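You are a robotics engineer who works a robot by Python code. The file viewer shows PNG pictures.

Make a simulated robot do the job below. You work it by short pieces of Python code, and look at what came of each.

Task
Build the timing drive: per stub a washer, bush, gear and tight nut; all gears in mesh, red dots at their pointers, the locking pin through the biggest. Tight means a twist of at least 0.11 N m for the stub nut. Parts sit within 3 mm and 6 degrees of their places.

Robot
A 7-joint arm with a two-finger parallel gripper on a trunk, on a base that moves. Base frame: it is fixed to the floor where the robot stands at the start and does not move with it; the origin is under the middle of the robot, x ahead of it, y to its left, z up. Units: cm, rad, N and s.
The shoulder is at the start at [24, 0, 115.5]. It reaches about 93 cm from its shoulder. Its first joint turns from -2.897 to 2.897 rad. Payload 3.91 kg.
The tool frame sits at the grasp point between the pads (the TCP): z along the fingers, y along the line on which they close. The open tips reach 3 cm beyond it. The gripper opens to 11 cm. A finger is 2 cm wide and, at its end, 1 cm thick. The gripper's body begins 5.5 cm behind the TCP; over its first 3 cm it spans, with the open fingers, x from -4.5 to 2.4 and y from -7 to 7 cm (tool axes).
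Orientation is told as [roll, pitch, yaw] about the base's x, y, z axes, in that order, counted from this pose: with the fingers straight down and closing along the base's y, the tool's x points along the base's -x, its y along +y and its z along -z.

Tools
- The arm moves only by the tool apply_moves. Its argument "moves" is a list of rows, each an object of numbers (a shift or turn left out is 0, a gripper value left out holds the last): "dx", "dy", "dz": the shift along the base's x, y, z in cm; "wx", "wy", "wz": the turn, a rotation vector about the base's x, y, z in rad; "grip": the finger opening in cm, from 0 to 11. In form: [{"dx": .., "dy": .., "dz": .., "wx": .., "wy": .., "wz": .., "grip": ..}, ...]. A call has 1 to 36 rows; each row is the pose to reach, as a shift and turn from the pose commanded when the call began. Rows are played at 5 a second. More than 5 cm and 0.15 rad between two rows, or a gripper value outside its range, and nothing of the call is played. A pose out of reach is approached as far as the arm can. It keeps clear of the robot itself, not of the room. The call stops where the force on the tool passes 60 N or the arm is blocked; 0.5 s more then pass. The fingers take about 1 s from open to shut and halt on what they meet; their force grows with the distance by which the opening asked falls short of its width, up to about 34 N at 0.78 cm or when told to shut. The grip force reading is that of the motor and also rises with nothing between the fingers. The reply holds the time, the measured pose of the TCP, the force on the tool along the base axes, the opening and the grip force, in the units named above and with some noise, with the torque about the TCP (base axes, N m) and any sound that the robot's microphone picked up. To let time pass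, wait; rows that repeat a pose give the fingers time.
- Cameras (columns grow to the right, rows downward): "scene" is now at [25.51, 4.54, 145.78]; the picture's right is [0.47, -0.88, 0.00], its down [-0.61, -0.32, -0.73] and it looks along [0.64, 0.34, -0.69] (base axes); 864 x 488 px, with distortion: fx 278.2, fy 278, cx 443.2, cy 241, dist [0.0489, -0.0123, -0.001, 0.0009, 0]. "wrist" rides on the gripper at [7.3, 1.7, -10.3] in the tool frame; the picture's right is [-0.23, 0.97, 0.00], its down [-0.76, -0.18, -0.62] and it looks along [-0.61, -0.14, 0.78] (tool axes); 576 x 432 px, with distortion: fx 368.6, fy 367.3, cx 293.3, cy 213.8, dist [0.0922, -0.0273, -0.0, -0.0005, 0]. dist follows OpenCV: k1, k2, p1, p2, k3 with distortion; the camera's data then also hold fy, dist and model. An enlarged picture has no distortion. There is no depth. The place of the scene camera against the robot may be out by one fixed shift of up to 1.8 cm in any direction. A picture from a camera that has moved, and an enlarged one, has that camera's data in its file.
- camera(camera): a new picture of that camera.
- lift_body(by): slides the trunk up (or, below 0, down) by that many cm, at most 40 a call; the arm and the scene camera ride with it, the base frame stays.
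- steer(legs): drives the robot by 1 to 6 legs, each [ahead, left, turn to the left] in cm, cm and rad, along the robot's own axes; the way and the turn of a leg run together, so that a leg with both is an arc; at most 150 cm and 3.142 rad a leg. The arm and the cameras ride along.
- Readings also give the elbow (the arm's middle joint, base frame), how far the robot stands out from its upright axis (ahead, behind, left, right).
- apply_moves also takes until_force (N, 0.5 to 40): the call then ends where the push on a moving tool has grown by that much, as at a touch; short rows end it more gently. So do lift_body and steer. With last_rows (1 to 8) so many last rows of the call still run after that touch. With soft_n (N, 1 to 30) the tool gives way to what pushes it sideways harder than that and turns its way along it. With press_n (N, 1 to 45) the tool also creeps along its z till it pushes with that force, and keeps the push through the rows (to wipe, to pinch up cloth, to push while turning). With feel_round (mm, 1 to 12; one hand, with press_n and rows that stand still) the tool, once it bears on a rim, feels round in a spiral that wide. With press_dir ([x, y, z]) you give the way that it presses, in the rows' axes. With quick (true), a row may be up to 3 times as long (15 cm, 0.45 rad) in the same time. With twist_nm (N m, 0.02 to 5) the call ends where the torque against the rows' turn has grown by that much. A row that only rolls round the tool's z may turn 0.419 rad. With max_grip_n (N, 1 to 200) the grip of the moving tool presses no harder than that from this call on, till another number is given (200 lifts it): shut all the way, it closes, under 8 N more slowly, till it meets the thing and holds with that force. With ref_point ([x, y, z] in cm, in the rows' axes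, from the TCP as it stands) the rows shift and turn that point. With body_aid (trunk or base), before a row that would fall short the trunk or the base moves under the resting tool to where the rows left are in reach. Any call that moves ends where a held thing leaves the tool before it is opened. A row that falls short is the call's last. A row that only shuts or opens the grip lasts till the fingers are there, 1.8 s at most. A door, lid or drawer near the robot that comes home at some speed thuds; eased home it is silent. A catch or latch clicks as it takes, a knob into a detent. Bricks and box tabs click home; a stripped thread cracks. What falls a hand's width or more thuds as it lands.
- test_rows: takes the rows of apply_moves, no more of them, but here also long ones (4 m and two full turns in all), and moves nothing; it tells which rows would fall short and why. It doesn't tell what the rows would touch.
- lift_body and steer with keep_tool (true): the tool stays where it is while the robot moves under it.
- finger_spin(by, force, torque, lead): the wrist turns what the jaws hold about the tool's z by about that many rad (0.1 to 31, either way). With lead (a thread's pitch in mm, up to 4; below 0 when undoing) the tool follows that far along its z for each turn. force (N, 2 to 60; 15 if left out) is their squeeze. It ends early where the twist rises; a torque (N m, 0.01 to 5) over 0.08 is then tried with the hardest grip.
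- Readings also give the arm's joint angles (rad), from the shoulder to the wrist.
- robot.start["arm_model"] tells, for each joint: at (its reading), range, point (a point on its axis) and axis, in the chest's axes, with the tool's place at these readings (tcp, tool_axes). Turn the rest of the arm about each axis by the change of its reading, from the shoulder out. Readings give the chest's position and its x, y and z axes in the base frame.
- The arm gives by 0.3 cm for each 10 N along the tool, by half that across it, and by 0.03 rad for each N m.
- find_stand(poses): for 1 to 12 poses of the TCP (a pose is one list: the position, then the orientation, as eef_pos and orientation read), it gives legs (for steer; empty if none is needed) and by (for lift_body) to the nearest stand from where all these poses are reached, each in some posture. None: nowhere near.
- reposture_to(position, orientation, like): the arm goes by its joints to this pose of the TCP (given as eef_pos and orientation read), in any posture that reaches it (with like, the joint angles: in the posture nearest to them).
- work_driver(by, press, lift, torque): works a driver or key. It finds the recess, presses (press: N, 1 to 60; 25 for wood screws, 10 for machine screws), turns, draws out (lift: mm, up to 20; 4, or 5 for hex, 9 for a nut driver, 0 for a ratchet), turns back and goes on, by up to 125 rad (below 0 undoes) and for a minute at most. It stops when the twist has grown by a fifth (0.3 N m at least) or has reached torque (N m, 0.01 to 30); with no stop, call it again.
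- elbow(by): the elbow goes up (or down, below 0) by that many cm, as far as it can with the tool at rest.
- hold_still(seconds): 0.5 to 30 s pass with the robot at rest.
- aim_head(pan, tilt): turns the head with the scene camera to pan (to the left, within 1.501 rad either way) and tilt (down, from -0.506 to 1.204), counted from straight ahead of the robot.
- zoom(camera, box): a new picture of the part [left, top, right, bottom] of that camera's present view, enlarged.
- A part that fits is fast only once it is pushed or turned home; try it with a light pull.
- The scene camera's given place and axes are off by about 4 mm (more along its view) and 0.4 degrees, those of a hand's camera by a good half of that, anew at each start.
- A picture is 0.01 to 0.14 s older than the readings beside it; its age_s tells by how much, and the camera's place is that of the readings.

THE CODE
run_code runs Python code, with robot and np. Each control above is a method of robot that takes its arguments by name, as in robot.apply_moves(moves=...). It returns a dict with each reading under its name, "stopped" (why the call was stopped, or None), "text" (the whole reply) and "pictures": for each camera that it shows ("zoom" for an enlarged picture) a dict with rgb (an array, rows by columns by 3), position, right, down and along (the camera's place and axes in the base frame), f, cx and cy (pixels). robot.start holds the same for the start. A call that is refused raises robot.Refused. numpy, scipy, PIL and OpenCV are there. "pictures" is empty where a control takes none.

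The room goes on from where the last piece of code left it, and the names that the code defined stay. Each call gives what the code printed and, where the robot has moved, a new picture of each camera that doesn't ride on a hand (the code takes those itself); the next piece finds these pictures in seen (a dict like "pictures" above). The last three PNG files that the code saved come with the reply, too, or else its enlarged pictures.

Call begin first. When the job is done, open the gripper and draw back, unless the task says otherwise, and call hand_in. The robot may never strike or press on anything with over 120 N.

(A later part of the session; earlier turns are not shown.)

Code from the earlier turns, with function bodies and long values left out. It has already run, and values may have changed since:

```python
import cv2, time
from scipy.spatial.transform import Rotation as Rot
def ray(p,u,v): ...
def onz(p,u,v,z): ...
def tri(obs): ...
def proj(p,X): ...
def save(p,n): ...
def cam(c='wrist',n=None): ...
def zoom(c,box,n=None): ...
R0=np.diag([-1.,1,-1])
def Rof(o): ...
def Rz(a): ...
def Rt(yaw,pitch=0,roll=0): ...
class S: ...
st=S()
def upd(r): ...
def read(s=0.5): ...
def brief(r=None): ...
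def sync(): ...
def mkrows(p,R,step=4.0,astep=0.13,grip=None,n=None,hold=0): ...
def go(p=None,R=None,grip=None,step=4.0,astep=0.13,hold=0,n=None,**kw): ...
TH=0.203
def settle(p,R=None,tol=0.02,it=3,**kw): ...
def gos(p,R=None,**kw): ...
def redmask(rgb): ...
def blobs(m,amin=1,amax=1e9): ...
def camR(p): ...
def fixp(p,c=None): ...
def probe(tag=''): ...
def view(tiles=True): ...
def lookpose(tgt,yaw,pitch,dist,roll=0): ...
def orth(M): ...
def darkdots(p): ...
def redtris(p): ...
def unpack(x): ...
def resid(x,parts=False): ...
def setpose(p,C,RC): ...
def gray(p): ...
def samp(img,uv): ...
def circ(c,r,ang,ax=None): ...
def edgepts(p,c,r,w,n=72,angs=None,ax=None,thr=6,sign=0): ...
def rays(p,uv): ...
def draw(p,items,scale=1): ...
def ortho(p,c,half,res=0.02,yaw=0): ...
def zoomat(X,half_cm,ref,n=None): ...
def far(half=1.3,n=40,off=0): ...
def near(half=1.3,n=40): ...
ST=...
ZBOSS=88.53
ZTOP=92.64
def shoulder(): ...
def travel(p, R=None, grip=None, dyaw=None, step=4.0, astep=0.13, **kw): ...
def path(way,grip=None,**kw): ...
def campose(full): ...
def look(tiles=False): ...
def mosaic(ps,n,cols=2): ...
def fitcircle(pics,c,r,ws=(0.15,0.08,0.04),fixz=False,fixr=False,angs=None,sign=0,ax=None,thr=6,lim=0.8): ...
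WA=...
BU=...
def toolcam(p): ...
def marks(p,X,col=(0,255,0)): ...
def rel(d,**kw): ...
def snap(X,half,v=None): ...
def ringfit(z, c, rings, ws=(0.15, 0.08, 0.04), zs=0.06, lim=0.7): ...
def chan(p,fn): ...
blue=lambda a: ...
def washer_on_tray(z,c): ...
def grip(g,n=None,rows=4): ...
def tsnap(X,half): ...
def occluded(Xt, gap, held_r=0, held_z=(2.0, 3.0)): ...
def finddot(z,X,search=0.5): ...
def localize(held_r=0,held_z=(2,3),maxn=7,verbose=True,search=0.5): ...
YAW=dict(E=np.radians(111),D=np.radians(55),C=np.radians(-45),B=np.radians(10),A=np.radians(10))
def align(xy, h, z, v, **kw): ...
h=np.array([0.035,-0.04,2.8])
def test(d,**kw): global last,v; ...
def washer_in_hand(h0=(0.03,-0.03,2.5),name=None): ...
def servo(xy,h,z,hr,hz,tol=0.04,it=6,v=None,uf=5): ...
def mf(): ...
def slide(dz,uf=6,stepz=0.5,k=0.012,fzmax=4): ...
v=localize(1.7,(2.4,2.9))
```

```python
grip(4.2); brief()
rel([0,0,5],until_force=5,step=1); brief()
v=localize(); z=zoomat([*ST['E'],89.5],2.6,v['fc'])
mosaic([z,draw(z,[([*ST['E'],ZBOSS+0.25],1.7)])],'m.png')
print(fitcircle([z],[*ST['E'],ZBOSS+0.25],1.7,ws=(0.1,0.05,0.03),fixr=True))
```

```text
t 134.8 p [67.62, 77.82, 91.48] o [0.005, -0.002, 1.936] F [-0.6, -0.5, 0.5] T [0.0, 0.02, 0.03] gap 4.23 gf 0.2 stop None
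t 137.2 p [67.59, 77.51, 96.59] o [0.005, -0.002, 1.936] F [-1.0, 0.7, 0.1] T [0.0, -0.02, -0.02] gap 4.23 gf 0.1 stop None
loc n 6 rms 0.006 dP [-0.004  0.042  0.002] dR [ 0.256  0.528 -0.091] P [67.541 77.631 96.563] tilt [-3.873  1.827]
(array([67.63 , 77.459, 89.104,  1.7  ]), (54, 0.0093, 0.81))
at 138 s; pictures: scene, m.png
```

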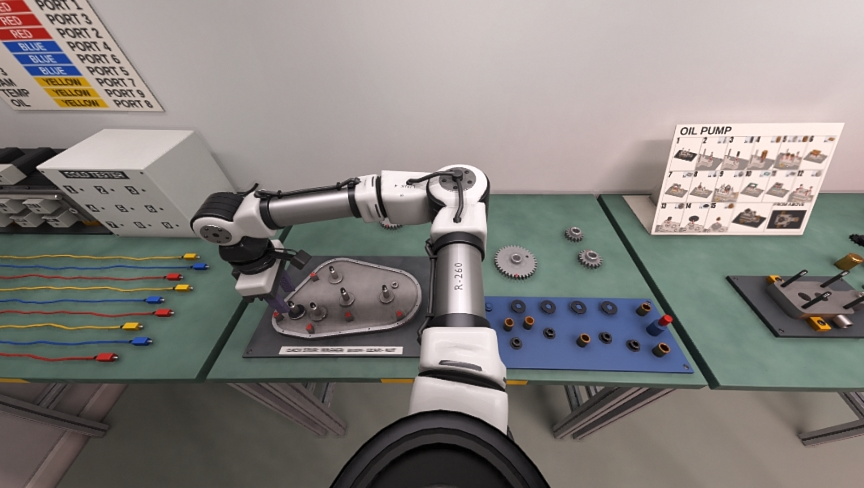

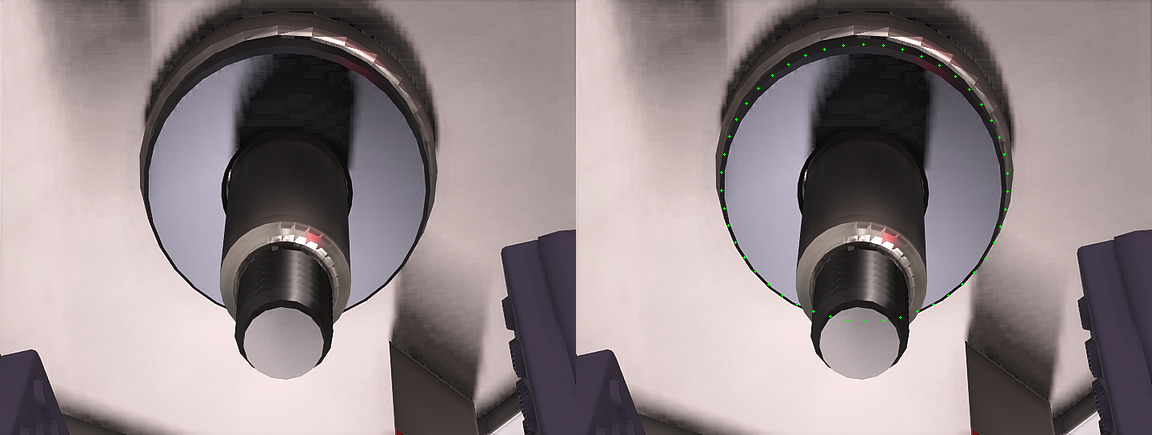

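```python
def yaw_now():
    return Rot.from_matrix(st.cR@R0.T).as_euler('xyz')[2]
def up(z=101):
    if st.cp[2]<z-0.05: go([st.cp[0],st.cp[1],z])
def pick_washer(i):
    w=WA[i]; up(); r=travel([w[0],w[1],101],Rt(TH),grip=4.8); assert not r['stopped']
    r=go([w[0],w[1],92.2],until_force=5); assert not r['stopped']
    v,z=snap(w,2.3); c,q=washer_on_tray(z,[w[0],w[1],87.75]); print('hover',c,q); assert q[2]>0.5 and np.linalg.norm(c[:2]-w[:2])<0.5
    r=rel(np.array([c[0],c[1],c[2]+2.53])-v['P'],until_force=4,step=1); assert not r['stopped']
    for it in range(3):
        v,z=snap(c,2.2); c,q=washer_on_tray(z,c); t=v['Rtool'].T@(c-v['P']); print('at',t,q)
        if abs(t[0])<0.12 and abs(t[1])<0.06 and abs(t[2]-2.52)<0.08: break
        rel((np.array([c[0],c[1],c[2]+2.52])-v['P'])*0.75,until_force=4)
    grip(0,15); brief(); assert 3.2<st.r['finger_gap']<3.45
    rel([0,0,1.5],step=0.5); rel([0,0,6])
    a,b=washer_in_hand((t[0],-0.03,t[2]))
    h=np.array([(a[0]+b[0])/2,(a[1]+b[1])/2,t[2]+0.3]); assert np.hypot(*(a[:2]-b[:2]))<0.1
    print('h',h); return h
def place_washer(k,h):
    up(); r=travel([*ST[k],101],Rt(YAW[k])); assert not r['stopped']
    r=go([*ST[k],96.6],until_force=4); assert not r['stopped']
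    hz=(2.3,3.0)
    v=localize(1.7,hz); assert v['ok']; align(ST[k],h,ZTOP+0.3,v,until_force=3,step=0.5)
    v=localize(1.7,hz); e=v['P']+v['Rtool']@h-[*ST[k],0]; assert v['ok'] and np.hypot(*e[:2])<0.25
    r=rel([-e[0]*0.7,-e[1]*0.7,0]); r=rel([0,0,91.55-e[2]],until_force=3,step=0.4); assert not r['stopped']
    v=servo(ST[k],h,91.55,1.7,hz); e=v['P']+v['Rtool']@h-[*ST[k],0]
    z0=st.cp[2]; r=rel([0,0,-0.9],until_force=6,step=0.2); brief()
    left=e[2]-(z0-st.cp[2])-(ZBOSS+0.22)
    done,F=slide(left); assert done>left-0.25,(done,left)
    grip(4.2); r=rel([0,0,5],until_force=5,step=1); assert not r['stopped']
    v=localize(); z=zoomat([*ST[k],89.5],2.6,v['fc'])
    return draw(z,[([*ST[k],ZBOSS+0.25],1.7)])
h=pick_washer(1); im=place_washer('D',h); save(im,'a.png')
```

```text
hover [79.769 27.575 87.771] (80, 0.0043, 1.0)
at [-0.052  0.03   2.345] (78, 0.004, 0.97)
at [-0.086  0.032  2.497] (79, 0.0086, 0.81)
t 151.9 p [79.82, 27.46, 90.43] o [-0.001, -0.001, 0.205] F [0.2, 0.6, -0.5] T [0.02, 0.01, -0.03] gap 3.33 gf 12.2 stop None
washer far [-0.099 -0.071  2.547  1.7  ] (40, 0.0036, 0.97) near [-0.046 -0.026  2.757  1.7  ] (40, 0.0021, 1.0)
h [-0.073 -0.049  2.797]
loc n 3 rms 0.0047 dP [-0.009  0.018 -0.058] dR [ 0.393  0.205 -0.159] P [68.008 72.676 96.627] tilt [-0.643 -0.762]
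align d [ 0.031 -0.016 -0.889]
loc n 3 rms 0.0046 dP [ 0.017  0.013 -0.054] dR [ 0.608  0.665 -0.073] P [68.086 72.665 95.817] tilt [-0.59 -0.69]
code15:31: RuntimeWarning: Mean of empty slice.
  pts=c[(s_>0.2)&(s_<0.8)&(abs(e)<6)]; mu=pts.mean(0); nrm=np.linalg.svd(pts-mu)[2][1]
numpy/_core/_methods.py:136: RuntimeWarning: invalid value encountered in divide
  ret = um.true_divide(
Traceback (most recent call last):
  File "code37", line 34, in <module>
    h=pick_washer(1); im=place_washer('D',h); save(im,'a.png')
                         ~~~~~~~~~~~~^^^^^^^
  File "code37", line 27, in place_washer
    v=servo(ST[k],h,91.55,1.7,hz); e=v['P']+v['Rtool']@h-[*ST[k],0]
  File "code34", line 4, in servo
    v=v or localize(hr,hz,verbose=False)
           ~~~~~~~~^^^^^^^^^^^^^^^^^^^^^
  File "code29", line 58, in localize
    s=least_squares(res,np.zeros(6),loss='soft_l1',x_scale='jac'); e=res(s.x,True)
ValueError: Residuals are not finite in the initial point.
at 163 s; pictures: scene, 470_zoom.png, 471_zoom.png, 472_zoom.png
```

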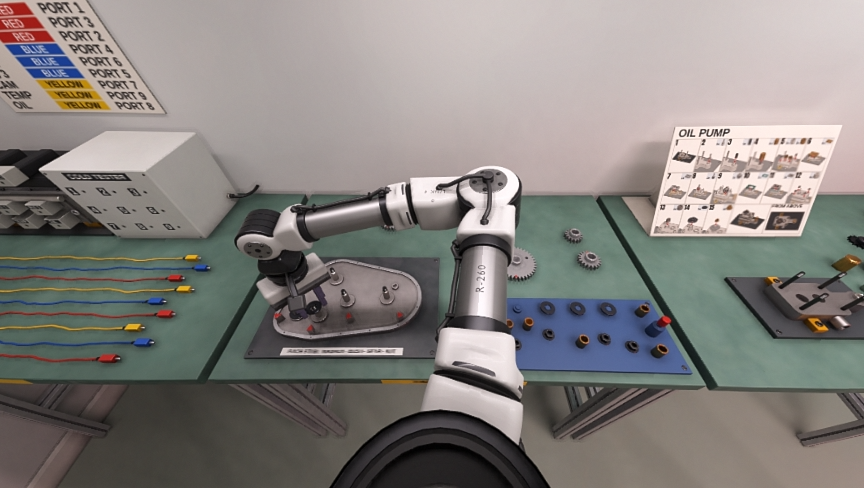

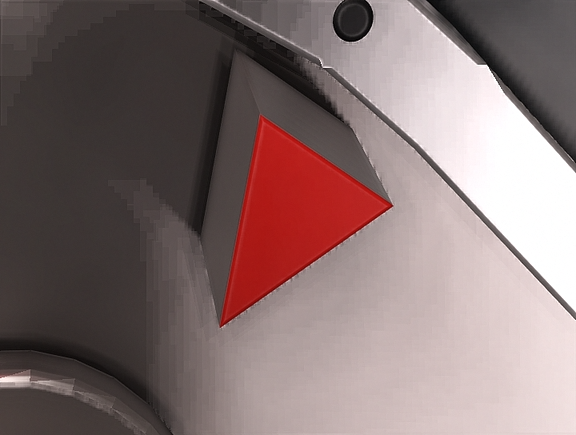

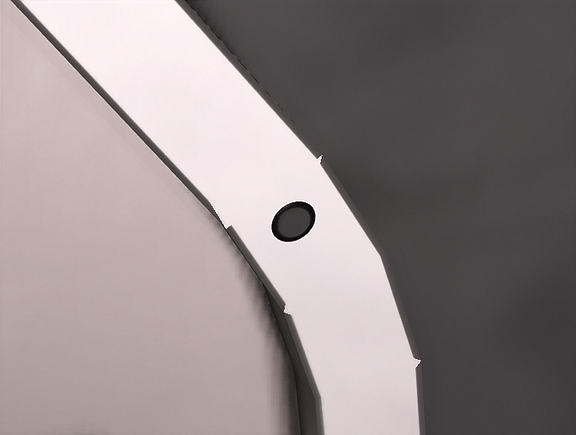

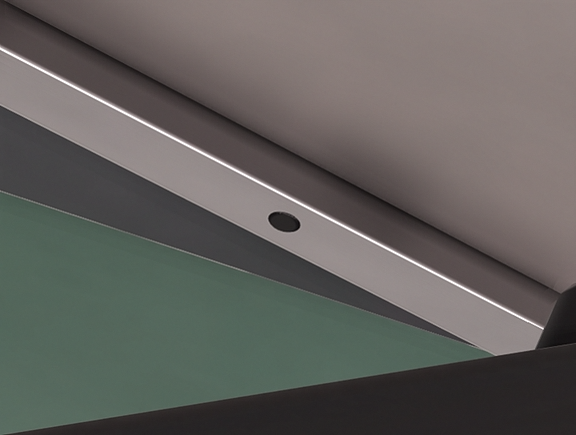

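```python
print(st.r['chest position'],st.r['trunk travel left (down, up)'],st.r['robot x, y, heading'])
def redtris(p):
    a=p['rgb'].astype(float); rd=a[...,0]-0.5*(a[...,1]+a[...,2])
    out=[]
    for b in blobs(redmask(p['rgb']),150):
        s=b['s']; y0,x0=max(0,s[0].start-4),max(0,s[1].start-4)
        sub=rd[y0:s[0].stop+4,x0:s[1].stop+4]; big=cv2.resize(sub,None,fx=4,fy=4,interpolation=cv2.INTER_LINEAR)
        lev=np.median(rd[s][b['m']]); m=(big>(lev+8)/2).astype(np.uint8)
        c=max(cv2.findContours(m,cv2.RETR_EXTERNAL,cv2.CHAIN_APPROX_NONE)[0],key=len).astype(np.float32)
        ar,t=cv2.minEnclosingTriangle(c); t=t[:,0]; c=c[:,0]
        if cv2.contourArea(c)<0.88*ar: continue
        L=[]
        for i in range(3):
            a0,a1=t[i],t[(i+1)%3]; d=(a1-a0); ln=np.linalg.norm(d); d=d/ln; s_=(c-a0)@d/ln; e=(c-a0)@np.array([-d[1],d[0]])
            pts=c[(s_>0.15)&(s_<0.85)&(abs(e)<max(6,0.03*ln))]
            if len(pts)<20: break
            mu=pts.mean(0); nrm=np.linalg.svd(pts-mu,full_matrices=False)[2][1]
            if nrm@(mu-t.mean(0))<0: nrm=-nrm
            L.append((nrm,nrm@mu+0.5))
        if len(L)<3: continue
        for i in range(3):
            x=np.linalg.solve(np.array([L[i][0],L[(i+1)%3][0]]),np.array([L[i][1],L[(i+1)%3][1]]))
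            out.append(((x[0]+0.5)/4-0.5+x0,(x[1]+0.5)/4-0.5+y0))
    return out
def approach(k,h,hr,hz,yaw,zin=91.55):
    up(); r=travel([*ST[k],101+h[2]-2.8],Rt(yaw)); assert not r['stopped']
    r=go([*ST[k],ZTOP+1.1+h[2]],until_force=4); assert not r['stopped']
    v=localize(hr,hz); assert v['ok']; align(ST[k],h,ZTOP+0.3,v,until_force=3,step=0.5)
    v=localize(hr,hz); e=v['P']+v['Rtool']@h-[*ST[k],0]; assert v['ok'] and np.hypot(*e[:2])<0.25
    r=rel([-e[0]*0.7,-e[1]*0.7,0]); r=rel([0,0,zin-e[2]],until_force=3,step=0.4); assert not r['stopped']
def finish_washer(k,h):
    hz=(2.3,3.0)
    v=servo(ST[k],h,91.55,1.7,hz); e=v['P']+v['Rtool']@h-[*ST[k],0]
    z0=st.cp[2]; r=rel([0,0,-0.9],until_force=6,step=0.2); brief()
    left=e[2]-(z0-st.cp[2])-(ZBOSS+0.22)
    done,F=slide(left); assert done>left-0.25,(done,left)
    grip(4.2); r=rel([0,0,5],until_force=5,step=1); assert not r['stopped']
    v=localize(); z=zoomat([*ST[k],89.5],2.6,v['fc'])
    return draw(z,[([*ST[k],ZBOSS+0.25],1.7)])
h=np.array([-0.073,-0.049,2.797])
save(finish_washer('D',h),'a.png')
```

```text
[30.36, 35.77, 116.82] [-68.5, -0.3] [16.66, 32.99, 0.203]
  servo e [ 0.034 -0.065 -0.024]
  servo e [-0.085  0.012 -0.018]
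  servo e [ 0.016  0.032 -0.014]
t 167.3 p [68.16, 72.71, 93.69] o [-0.002, -0.001, 0.964] F [3.3, 1.5, 1.6] T [0.0, -0.09, 0.05] gap 3.33 gf 12.0 stop None
  slide F [2.91 1.   0.44] done 0.5 
  slide F [2.54 1.17 0.51] done 1.0 
  slide F [2.34 1.05 0.94] done 1.5 
  slide F [ 0.37 -1.51 -0.03] done 1.91 
loc n 4 rms 0.0041 dP [0.03  0.015 0.04 ] dR [ 0.558  0.169 -0.118] P [68.002 72.538 96.63 ] tilt [-0.483  1.303]
at 178 s; pictures: scene, a.png
```

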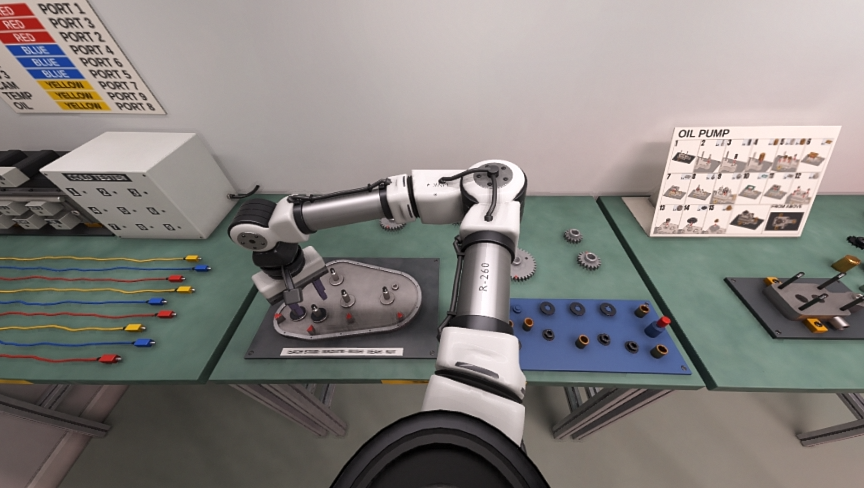

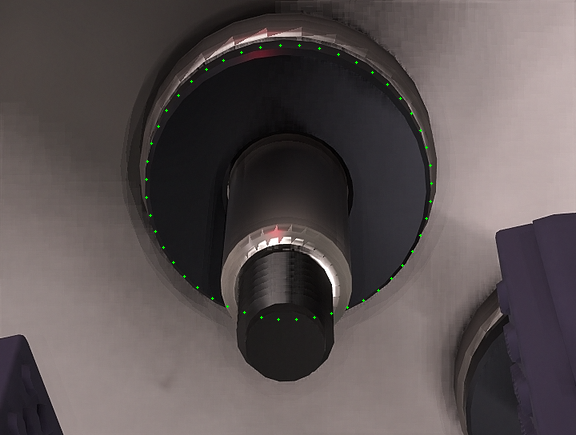

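```python
YAW['C']=np.radians(-30)
ims=[]
for i,k in ((2,'C'),(3,'B'),(4,'A')):
    print('---',k); h=pick_washer(i); approach(k,h,1.7,(2.3,3.0),YAW[k]); ims.append(finish_washer(k,h)); mosaic(ims,'m.png',3)
```

```text
--- C
hover [81.085 20.681 87.772] (80, 0.0035, 0.97)
at [-0.263  0.029  2.421] (77, 0.0043, 0.99)
at [-0.043  0.018  2.553] (79, 0.0035, 0.96)
t 192.2 p [80.94, 20.63, 90.43] o [0.0, -0.004, 0.204] F [0.3, -0.4, 0.6] T [0.03, 0.0, 0.01] gap 3.3 gf 12.5 stop None
washer far [-0.064 -0.047  2.603  1.7  ] (40, 0.0026, 1.0) near [-0.025 -0.021  2.813  1.7  ] (40, 0.0019, 1.0)
h [-0.044 -0.034  2.853]
loc n 2 rms 0.0002 dP [-0.004  0.045 -0.007] dR [ 0.237 -0.112 -0.354] P [78.425 73.555 96.85 ] tilt [-1.453 -4.717]
align d [-0.155  0.028 -1.058]
loc n 2 rms 0.0008 dP [-0.028  0.072 -0.032] dR [ 0.212  0.124 -0.815] P [78.161 73.694 95.739] tilt [-1.738 -4.692]
  servo e [0.089 0.054 0.081]
  servo e [0.089 0.052 0.081]
  servo e [-0.011  0.029  0.091]
t 208.1 p [78.17, 73.45, 93.36] o [-0.001, -0.001, -0.521] F [2.6, 1.4, 2.1] T [0.05, -0.08, 0.04] gap 3.3 gf 12.6 stop None
  slide F [2.99 1.23 1.43] done 0.5 
  slide F [ 0.14 -0.27  0.67] done 1.0 
  slide F [-2.9  -1.46  1.33] done 1.5 
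  slide F [-0.66 -0.06  0.46] done 1.81 
loc n 3 rms 0.0011 dP [ 0.042  0.005 -0.047] dR [-0.583  0.556  0.519] P [78.348 73.464 96.594] tilt [-1.293 -4.445]
--- B
WARN off target [-0.25  0.45  0.32] time_s: 227.2
eef_pos: [82.07, 14.26, 92.52]
orientation: [0.0, 0.004, 0.207]
ft_force: [-0.5, -0.8, 0.4]
ft_torque: [-0.03, 0.01, 0.01]
finger_gap: 4.83
gripper_force: 0.0
joint angles: [1.644, 1.614, -1.707, 1.878, 1.573, -1.429, 0.225]
elbow: [47.99, 2.11, 118.06]
joints allow a turn about the tool's z of: [2.793, -3.142]
trunk travel left (down, up): [-68.5, -0.3]
robot x, y, heading: [16.66, 32.99, 0.203]
stands out: [64.8, 34.0, 34.0, 41.9]
chest position: [30.37, 35.74, 116.88]
chest axes: [[0.9796, 0.2009, 0.0], [-0.2009, 0.9796, 0.0], [0.0, 0.0, 1.0]]
head pan, tilt: [0.002, 0.801]
hover [82.475 13.87  87.796] (80, 0.0055, 0.96)
at [0.187 0.34  2.36 ] (80, 0.0031, 0.96)
at [0.021 0.166 2.483] (79, 0.003, 0.99)
WARN off target [ 0.253 -0.462 -0.359] time_s: 231.2
eef_pos: [82.47, 13.71, 90.13]
orientation: [0.0, 0.002, 0.207]
ft_force: [-0.2, -1.0, 0.1]
ft_torque: [0.02, 0.0, 0.04]
finger_gap: 4.83
gripper_force: 0.1
joint angles: [1.632, 1.59, -1.745, 1.847, 1.541, -1.398, 0.211]
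elbow: [48.74, 2.43, 117.14]
joints allow a turn about the tool's z of: [2.793, -3.142]
trunk travel left (down, up): [-68.5, -0.3]
robot x, y, heading: [16.66, 32.99, 0.203]
stands out: [65.1, 34.0, 34.0, 41.8]
chest position: [30.32, 35.73, 117.01]
chest axes: [[0.9796, 0.2009, 0.0], [-0.2009, 0.9796, 0.0], [0.0, 0.0, 1.0]]
head pan, tilt: [0.002, 0.801]
at [0.042 0.063 2.443] (79, 0.0035, 0.94)
t 234.4 p [82.29, 13.85, 90.3] o [0.0, 0.002, 0.207] F [-0.5, -0.1, -0.2] T [-0.01, -0.01, -0.02] gap 3.32 gf 12.4 stop None
washer far [ 0.003 -0.031  2.493  1.7  ] (40, 0.0021, 1.0) near [ 0.027 -0.014  2.703  1.7  ] (40, 0.0019, 1.0)
h [ 0.015 -0.023  2.743]
loc n 3 rms 0.0034 dP [-0.046 -0.003  0.048] dR [ 0.344 -0.195  1.156] P [72.919 67.901 96.367] tilt [2.947 0.147]
align d [ 0.064  0.131 -0.684]
loc n 3 rms 0.0031 dP [-0.     0.043 -0.065] dR [ 1.152 -0.246 -0.056] P [73.054 67.965 95.854] tilt [2.921 0.378]
  servo e [ 0.032 -0.056 -0.113]
  servo e [ 0.031 -0.051  0.044]
  servo e [ 0.023 -0.06   0.048]
  servo e [ 0.029 -0.051  0.042]
  servo e [ 0.029 -0.05   0.042]
  servo e [-0.098  0.018  0.053]
t 253.3 p [72.98, 67.91, 93.51] o [-0.001, -0.003, 0.17] F [-0.4, -0.4, 0.0] T [-0.03, 0.0, 0.04] gap 3.32 gf 12.6 stop None
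  slide F [ 0.06  0.22 -0.15] done 0.5 
  slide F [-0.48 -2.17 -0.23] done 1.0 
  slide F [-1.15  1.75 -0.1 ] done 1.5 
  slide F [-0.21 -0.2   0.27] done 1.57 stop
  slide F [-0.43 -0.14  0.23] done 1.57 stop
Traceback (most recent call last):
  File "code39", line 5, in <module>
    print('---',k); h=pick_washer(i); approach(k,h,1.7,(2.3,3.0),YAW[k]); ims.append(finish_washer(k,h)); mosaic(ims,'m.png',3)
                                                                                     ~~~~~~~~~~~~~^^^^^
  File "code38", line 37, in finish_washer
    done,F=slide(left); assert done>left-0.25,(done,left)
                               ^^^^^^^^^^^^^^
AssertionError: (np.float64(1.5737921654230576), np.float64(1.8471268056747618))
at 262 s; pictures: scene, m.png
```

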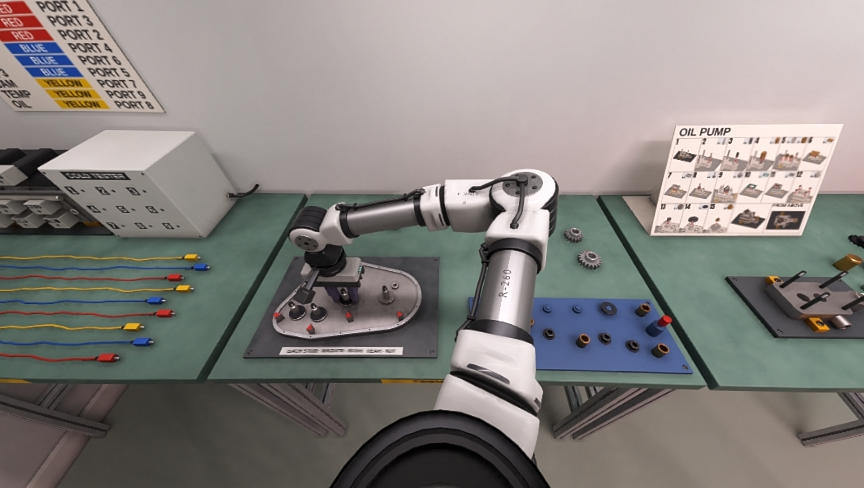

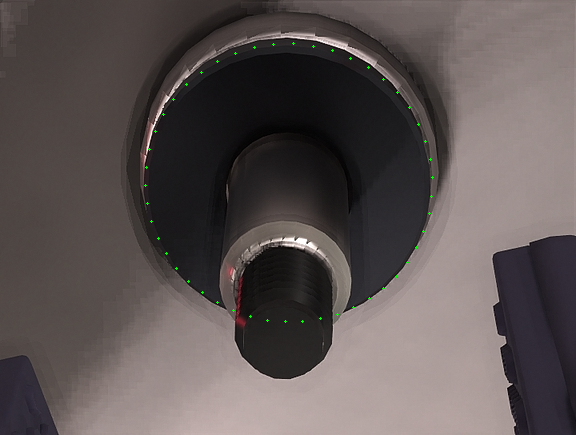

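```python
_look0=look
def look(tiles=False):
    v=_look0(tiles); st.cp=v['P'].copy(); st.cR=v['Rtool'].copy(); return v
v=localize(1.7,(2.3,3.0)); print(v['P']+v['Rtool']@h-[*ST['B'],0], st.r.get('mean force'),'tips',v['P'][2]-3)
z=zoomat([*ST['B'],89.3],2.6,v['fc']); mosaic([v['fc'],z],'m.png')
```

```text
localize: too few 0 0
[ 0.032 -0.041 88.874] [-0.13, -0.13, 0.2] tips 88.61694905329105
at 262 s; pictures: scene, m.png
```

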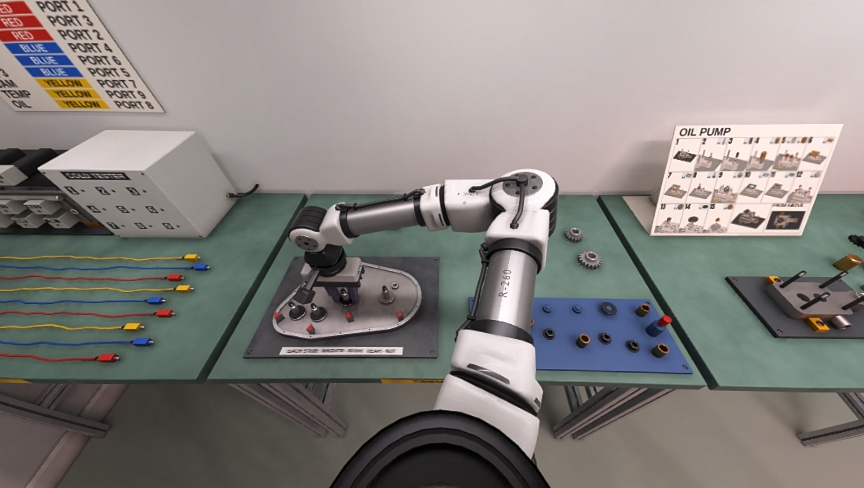

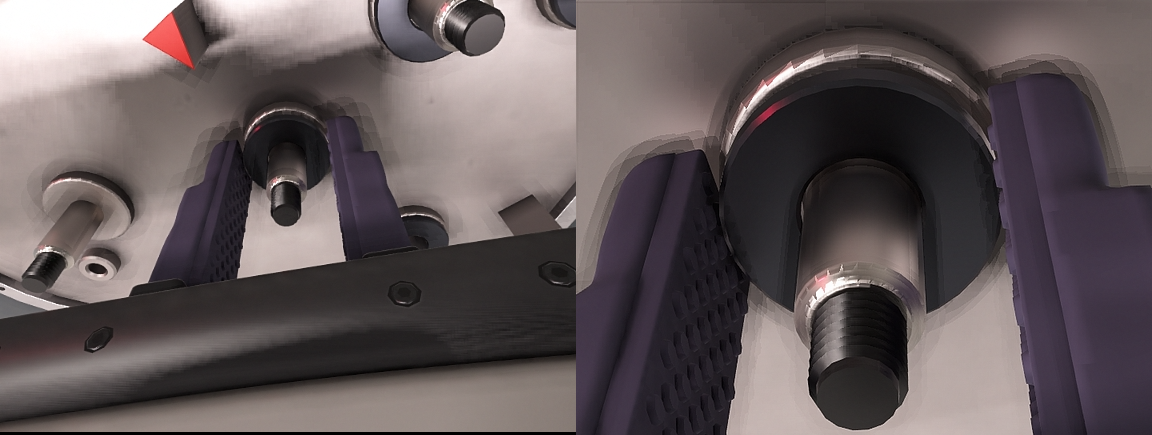

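```python
def release_check(k,g,ring):
    grip(g); r=rel([0,0,5],until_force=5,step=1); assert not r['stopped']
    v=localize(); z=zoomat([*ST[k],ring[0]+0.6],2.6,v['fc'])
    return draw(z,[([*ST[k],ring[0]],ring[1])])
def finish_washer(k,h):
    hz=(2.3,3.0)
    v=servo(ST[k],h,91.55,1.7,hz); e=v['P']+v['Rtool']@h-[*ST[k],0]
    z0=st.cp[2]; r=rel([0,0,-0.9],until_force=6,step=0.2); brief()
    left=st.cp[2]-3-(ZBOSS+0.12)
    done,F=slide(left); assert done>left-0.25,(done,left)
    return release_check(k,4.2,(ZBOSS+0.25,1.7))
ims=[release_check('B',4.2,(ZBOSS+0.25,1.7))]
h=pick_washer(4); approach('A',h,1.7,(2.3,3.0),YAW['A']); ims.append(finish_washer('A',h)); mosaic(ims,'m.png',3)
```

```text
loc n 4 rms 0.0035 dP [-0.013 -0.043  0.05 ] dR [-0.748 -0.136  1.628] P [73.011 67.852 96.823] tilt [3.86 0.46]
hover [83.744  6.842 87.745] (80, 0.0018, 0.97)
at [-0.115  0.056  2.913] (80, 0.0037, 0.99)
at [-0.104 -0.05   2.501] (80, 0.0038, 0.99)
t 282.1 p [83.57, 6.92, 90.27] o [-0.002, -0.002, 0.204] F [-0.3, -0.6, 0.8] T [0.0, 0.0, 0.0] gap 3.29 gf 13.2 stop None
washer far [-0.127 -0.034  2.551  1.7  ] (40, 0.0036, 1.0) near [-0.078 -0.031  2.761  1.7  ] (40, 0.0017, 1.0)
h [-0.103 -0.032  2.801]
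loc n 2 rms 0.0008 dP [ 0.014 -0.043 -0.024] dR [-0.244  0.315  0.738] P [75.587 58.744 96.379] tilt [-4.197  3.981]
align d [-0.084  0.188 -0.638]
loc n 2 rms 0.0001 dP [0.036 0.018 0.065] dR [-0.043  0.039  0.124] P [75.512 59.058 95.762] tilt [-4.258  2.805]
  servo e [-0.026 -0.119 -0.029]
  servo e [ 0.056  0.019 -0.019]
  servo e [-0.047 -0.015 -0.012]
  servo e [-0.045 -0.01  -0.104]
  servo e [0.056 0.004 0.009]
  servo e [-0.004  0.006  0.073]
t 301.1 p [75.58, 58.93, 93.37] o [0.005, 0.001, 0.179] F [0.8, -0.5, -0.4] T [0.0, 0.01, 0.02] gap 3.29 gf 13.2 stop None
  slide F [-0.43  0.13 -0.46] done 0.5 
  slide F [-0.41  0.15  0.05] done 1.0 
  slide F [-2.37 -3.01  1.06] done 1.5 
  slide F [ 0.21 -0.28 -0.11] done 1.7 
loc n 2 rms 0.001 dP [-0.003  0.054 -0.019] dR [-0.296  0.417  1.095] P [75.527 58.944 96.802] tilt [-3.621  3.798]
at 311 s; pictures: scene, m.png
```

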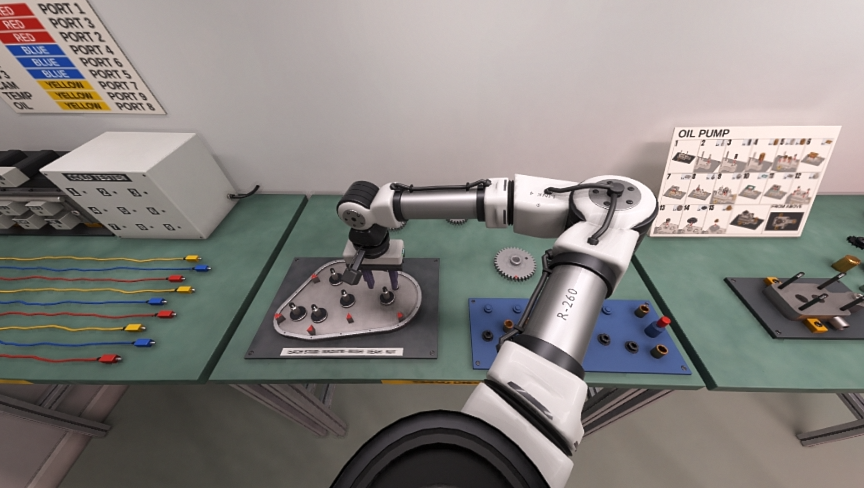

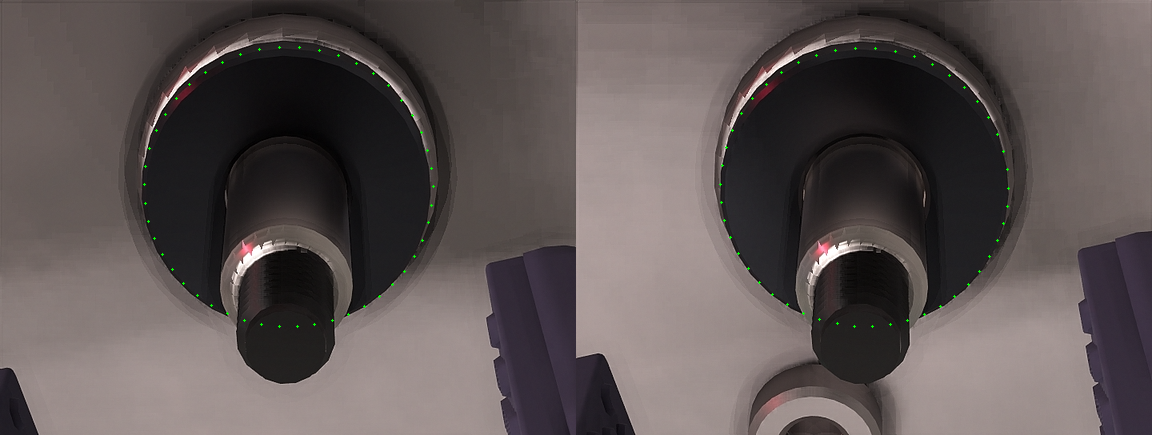

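```python
orange=lambda a: a[...,0]-0.6*a[...,2]
def bush_fit(z,c,ws=(0.12,0.06,0.03),sgn=1):
    zz=chan(z,orange)
    # coarse: correlate a ring in the plane of the top face
    o=ortho(z,c,1.7,0.02).astype(np.float32); g=orange(o); n=g.shape[0]
    yy,xx=np.mgrid[-56:57,-56:57]; r=np.hypot(xx,yy)*0.02; T=((r>0.777)&(r<0.945)).astype(np.float32); m=((r>0.62)&(r<1.1)).astype(np.float32)
    s=np.nan_to_num(cv2.matchTemplate(g,T,cv2.TM_CCOEFF_NORMED,mask=m),nan=0,posinf=0,neginf=0); i,j=np.unravel_index(np.argmax(s),s.shape)
    c=np.array(c,float)-0.02*np.array([i+56-(n-1)/2,j+56-(n-1)/2,0])
    x,q=ringfit(zz,c,[(0,0.945,None,-1),(0,0.777,None,1)],ws=(0.07,0.04,0.025))
    return x,q+(round(float(s[i,j]),2),)
b=BU[0]; up(); travel([b[0],b[1],101],Rt(TH),grip=3.3); go([b[0],b[1],93.6],until_force=5); print(st.r['joint angles'])
v,z=snap(b+[0,0,-0.9],2.2); c,q=bush_fit(z,b); print(c,q,v['P'])
print(fitcircle([z],[c[0],c[1],86.45],1.0,ws=(0.15,0.08,0.04),fixr=True,angs=near(1.4),sign=1))
mosaic([v['fc'],draw(z,[(c,0.945),(c,0.777),(c-[0,0,2.75],1.0)])],'m.png')
```

```text
[1.592, 1.667, -1.7, 2.328, 1.548, -1.414, 0.735]
[74.299 29.684 89.202] (94, 0.003, 0.82, 0.57) [74.044 29.466 93.482]
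(array([74.148, 29.693, 86.865,  1.   ]), (23, 0.0012, 1.0))
at 318 s; pictures: scene, m.png
```

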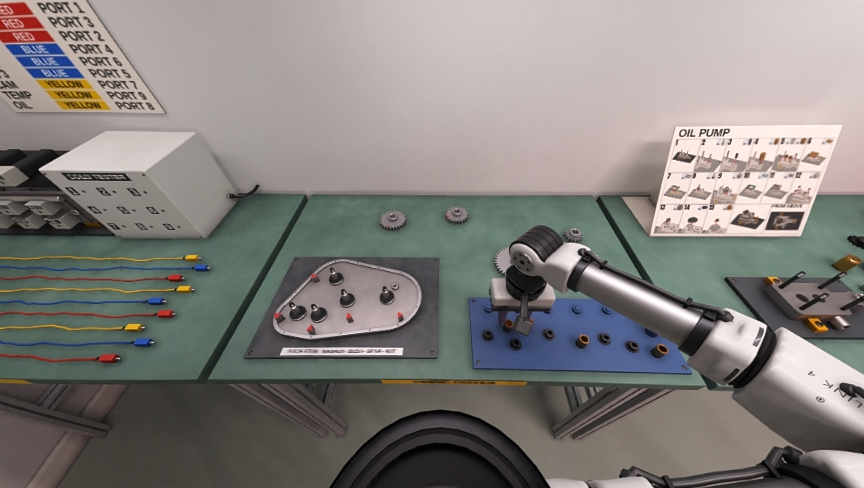

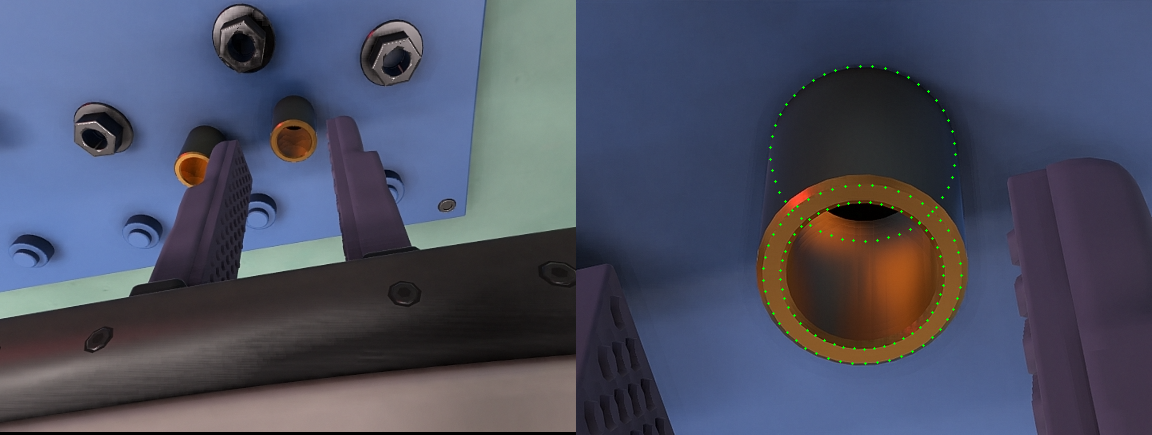

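```python
def grasp_servo(c,fit,half,tz,v,tolx=0.12,toly=0.07,dzlook=0,uf=4):
    r=rel(np.array([c[0],c[1],0])-[v['P'][0],v['P'][1],0]); 
    r=rel([0,0,c[2]+tz-v['P'][2]],until_force=uf,step=1); assert not r['stopped'],r['text']
    for it in range(4):
        v,z=snap(c+[0,0,dzlook],half); c,q=fit(z,c); t=v['Rtool'].T@(c-v['P']); print('at',t,q)
        if (abs(t[0])<tolx and abs(t[1])<toly and abs(t[2]-tz)<0.12) or it==3: break
        r=rel((np.array([c[0],c[1],c[2]+tz])-v['P'])*0.75,until_force=uf); assert not r['stopped'],r['text']
    return t,c,v,z
def bush_in_hand(t,name=None):
    f,z=tsnap([0,0,2.5],2.2)
    c,q=bush_fit(z,[t[0],-0.03,t[2]])
    b,qb=fitcircle([z],[c[0],c[1],c[2]+2.75],1.0,ws=(0.15,0.08,0.04),fixr=True,fixz=True,angs=near(1.3))
    print('bush top',c,q,'bottom',b,qb)
    if name: save(draw(z,[(c,0.945),(c,0.777),(b[:3],1.0)]),name)
    return c,b
t,c,v,z=grasp_servo(c,bush_fit,2.2,1.5,v,dzlook=-0.9)
grip(0,20); brief()
rel([0,0,1.5],step=0.5); rel([0,0,7])
c,b=bush_in_hand(t,'a.png')
```

```text
at [ 0.039 -0.272  1.701] (96, 0.0059, 0.75, 0.49)
at [ 0.079 -0.102  1.483] (100, 0.0058, 0.84, 0.52)
at [0.033 0.012 1.409] (99, 0.0038, 0.95, 0.56)
t 324.4 p [74.22, 29.83, 90.61] o [-0.003, 0.0, 0.2] F [0.0, -0.1, 0.2] T [0.0, 0.0, 0.02] gap 1.9 gf 19.9 stop None
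bush top [ 0.021 -0.044  1.415] (84, 0.0046, 0.9, 0.38) bottom [ 0.01  -0.047  4.165  1.   ] (36, 0.0025, 1.0)
at 326 s; pictures: scene, a.png
```

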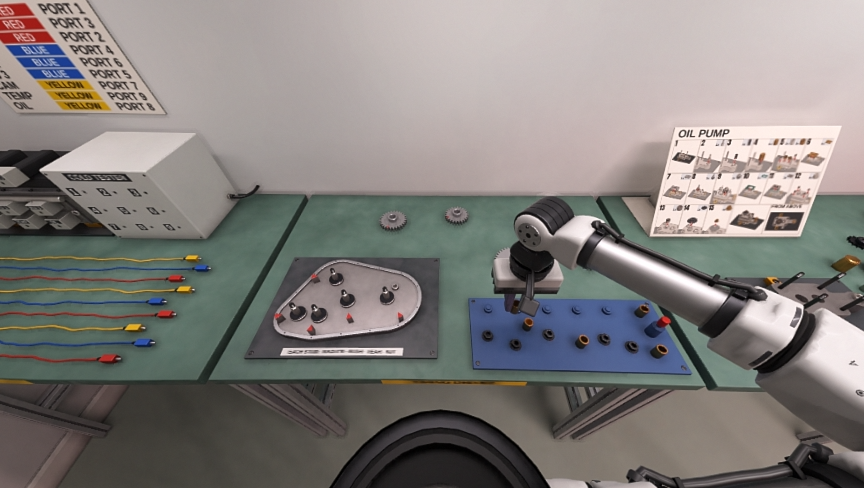

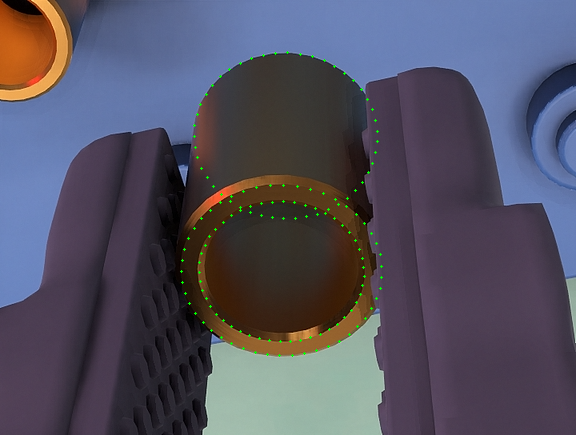

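```python
ZW=ZBOSS+0.3
def finish_bush(k,h):
    hz=(1.2,4.4)
    v=servo(ST[k],h,91.6,1.0,hz,tol=0.05,it=4); e=v['P']+v['Rtool']@h-[*ST[k],0]
    z0=st.cp[2]; r=rel([0,0,-0.9],until_force=8,step=0.2); brief()
    left=st.cp[2]-h[2]-ZW+0.25
    done,F=slide(left,uf=7,stepz=0.6,k=0.01); zb=st.cp[2]-h[2]; print('bottom at',zb,F); assert abs(zb-ZW)<0.3
    return release_check(k,3.0,(ZW+2.8,0.945))
h=np.array([b[0],b[1],c[2]+2.8])
approach('E',h,1.0,(1.2,4.4),YAW['E'],zin=91.6); save(finish_bush('E',h),'a.png')
```

```text
loc n 4 rms 0.0035 dP [ 0.058 -0.022  0.043] dR [ 0.793 -0.359 -0.615] P [67.665 77.505 97.886] tilt [-0.756  3.177]
align d [-0.114  0.088 -0.731]
loc n 4 rms 0.0036 dP [-0.05  -0.025  0.002] dR [ 0.807 -0.221 -0.152] P [67.522 77.533 97.226] tilt [-0.45   3.401]
  servo e [0.117 0.087 0.119]
  servo e [-0.036  0.055 -0.018]
  servo e [ 0.085 -0.023 -0.005]
  servo e [-0.11  -0.064  0.014]
t 341.1 p [67.63, 77.62, 94.94] o [0.003, -0.004, 1.94] F [-2.2, 1.7, -0.2] T [0.06, 0.12, -0.02] gap 1.9 gf 20.0 stop None
  slide F [-2.34  1.85  0.01] done 0.6 
  slide F [-2.51  1.19  0.95] done 1.2 
  slide F [-1.06  2.42  0.5 ] done 1.8 
  slide F [-2.69  0.08  0.38] done 2.08 
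bottom at 88.58 [ 1.11  0.52 -0.09]
loc n 5 rms 0.0033 dP [ 0.023 -0.033 -0.096] dR [ 2.397  0.224 -1.251] P [67.557 77.64  97.703] tilt [1.266 4.058]
at 351 s; pictures: scene, a.png
```

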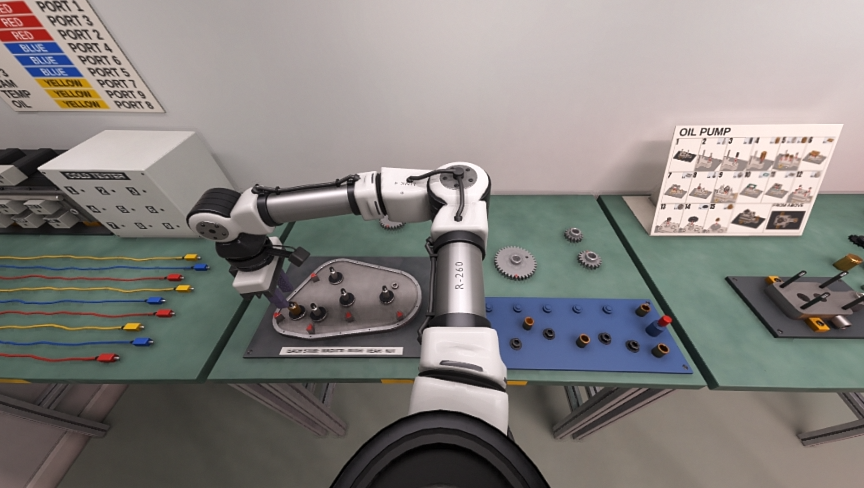

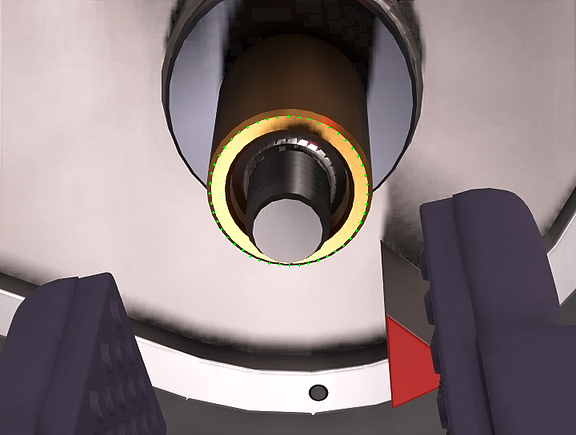

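```python
def pick_bush(i):
    b=BU[i]; up(); r=travel([b[0],b[1],101],Rt(TH),grip=3.3); assert not r['stopped']
    r=go([b[0],b[1],93.7],until_force=5); assert not r['stopped']
    v,z=snap(b+[0,0,-0.9],2.2); c,q=bush_fit(z,b); print('hover',c,q); assert q[2]>0.5 and np.linalg.norm(c[:2]-b[:2])<0.5
    t,c,v,z=grasp_servo(c,bush_fit,2.2,1.5,v,dzlook=-0.9)
    grip(0,20); brief(); assert 1.8<st.r['finger_gap']<2.05
    rel([0,0,1.5],step=0.5); rel([0,0,7])
    c,b=bush_in_hand(t); assert np.hypot(*(c[:2]-b[:2]))<0.12
    return np.array([b[0],b[1],c[2]+2.8])
h=pick_bush(1); k='D'
approach(k,h,1.0,(1.2,4.4),YAW[k],zin=91.6)
hz=(1.2,4.4)
v=servo(ST[k],h,91.6,1.0,hz,tol=0.05,it=3)
r=rel([0,0,-0.9],until_force=8,step=0.2); brief()
slide(1.2,uf=7,stepz=0.6,k=0.01)
for i in range(6):
    v=localize(1.0,hz,verbose=False); f,z=tsnap([0,0,2.5],2.2); c,q=bush_fit(z,[h[0],h[1],h[2]-2.8])
    print(v['ok'],'bottom',v['P'][2]-h[2],'F',st.r['mean force'],'top in tool',c,q)
    if st.r['mean force'][2]>3 or v['P'][2]-h[2]<ZW-0.15: break
    r=rel([0,0,-0.2],until_force=7,step=0.1); print(r['stopped'],r['ft_force'])
save(z,'a.png')
```

```text
hover [75.666 25.367 89.193] (77, 0.004, 0.83, 0.37)
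at [-0.249 -0.168  1.323] (97, 0.0041, 0.87, 0.39)
at [-0.021 -0.033  1.502] (85, 0.0044, 0.96, 0.35)
t 366.0 p [75.69, 25.3, 90.73] o [0.006, 0.003, 0.201] F [-1.1, -0.4, 0.2] T [0.0, -0.01, -0.01] gap 1.9 gf 19.8 stop None
bush top [ 0.057 -0.111  1.503] (52, 0.0142, 0.54, 0.39) bottom [-0.038 -0.064  4.253  1.   ] (36, 0.0029, 0.97)
loc n 4 rms 0.0025 dP [-0.149  0.014 -0.027] dR [0.122 0.372 0.26 ] P [68.114 72.623 98.074] tilt [2.743 3.369]
align d [-0.081  0.058 -0.831]
loc n 4 rms 0.005 dP [ 0.057 -0.002  0.027] dR [-0.025  0.437  0.105] P [68.008 72.742 97.232] tilt [0.926 2.837]
  servo e [-0.008  0.007  0.143]
t 379.2 p [68.16, 72.76, 95.01] o [0.0, -0.009, 0.963] F [1.5, 2.1, 1.3] T [0.07, -0.09, 0.01] gap 1.9 gf 19.6 stop None
  slide F [1.75 2.79 0.63] done 0.6 
  slide F [ 0.73 -2.25 -0.06] done 1.2 
True bottom 89.4888309517921 F [3.04, 0.46, 0.33] top in tool [ 0.07  -0.094  1.495] (50, 0.0143, 0.54, 0.33)
None [3.4, -0.4, 0.4]
True bottom 89.29381727515639 F [3.15, 0.64, 0.06] top in tool [ 0.035 -0.106  1.498] (57, 0.0171, 0.42, 0.26)
None [-0.2, 1.6, 0.2]
True bottom 89.01331813789803 F [0.55, 2.33, 0.06] top in tool [ 0.127 -0.154  1.5  ] (31, 0.0105, 0.58, 0.18)
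None [0.0, 2.8, 0.8]
True bottom 88.93038390200991 F [-0.01, 3.42, 0.34] top in tool [ 0.143 -0.132  1.498] (34, 0.0125, 0.56, 0.19)
None [2.3, 1.5, 0.1]
True bottom 88.6697989315968 F [2.39, 1.41, 0.11] top in tool [ 0.156 -0.108  1.503] (33, 0.0086, 0.61, 0.21)
at 389 s; pictures: scene, a.png
```

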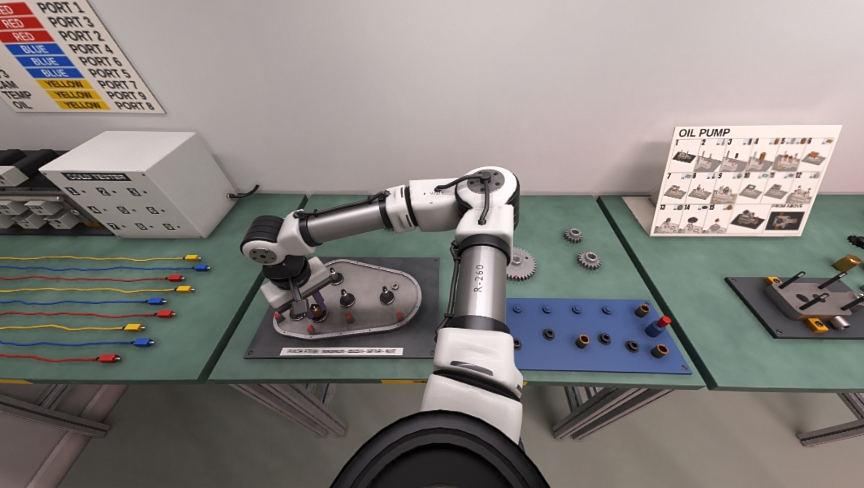

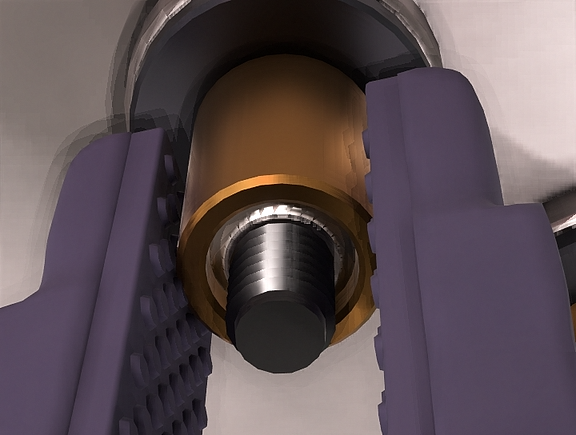

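```python
for i in range(6):
    r=rel([0.02,0.01,-0.12],until_force=7,step=0.1); print(r['stopped'],r['ft_force'])
    v=localize(1.0,hz,verbose=False)
    print(v['ok'],'bottom',v['P'][2]-h[2],'F',st.r['mean force'])
    if st.r['mean force'][2]>3 or r['stopped']: break
f,z=tsnap([0,0,2.5],2.2)
im=release_check('D',3.0,(91.5,0.945))
v=localize(); 
for k in 'DE':
    z2=zoomat([*ST[k],90.5],2.4,v['fc']); c,q=bush_fit(z2,[*ST[k],91.5]); o=z2['position']; d=c-o; s=((ST[k]-o[:2])@d[:2])/(d[:2]@d[:2]); print(k,c,q,'on axis',o+s*d)
mosaic([z,im,z2],'a.png',3)
```

```text
None [2.5, 1.7, 1.7]
True bottom 88.65819847755391 F [2.82, 1.38, 2.31]
None [3.3, 0.9, 4.5]
True bottom 88.65520441412217 F [2.99, 0.85, 5.12]
loc n 3 rms 0.0025 dP [ 0.018 -0.022  0.047] dR [ 0.295 -0.021  0.493] P [68.299 72.761 97.714] tilt [1.119 2.276]
loc n 3 rms 0.0025 dP [ 0.017 -0.023  0.053] dR [ 0.295 -0.039  0.55 ] P [68.298 72.76  97.72 ] tilt [1.204 2.271]
D [68.075 72.675 91.505] (46, 0.0116, 0.59, 0.3) on axis [68.107 72.703 91.408]
E [67.623 77.679 91.498] (49, 0.0029, 0.98, 0.3) on axis [67.591 77.617 91.603]
at 397 s; pictures: scene, a.png
```

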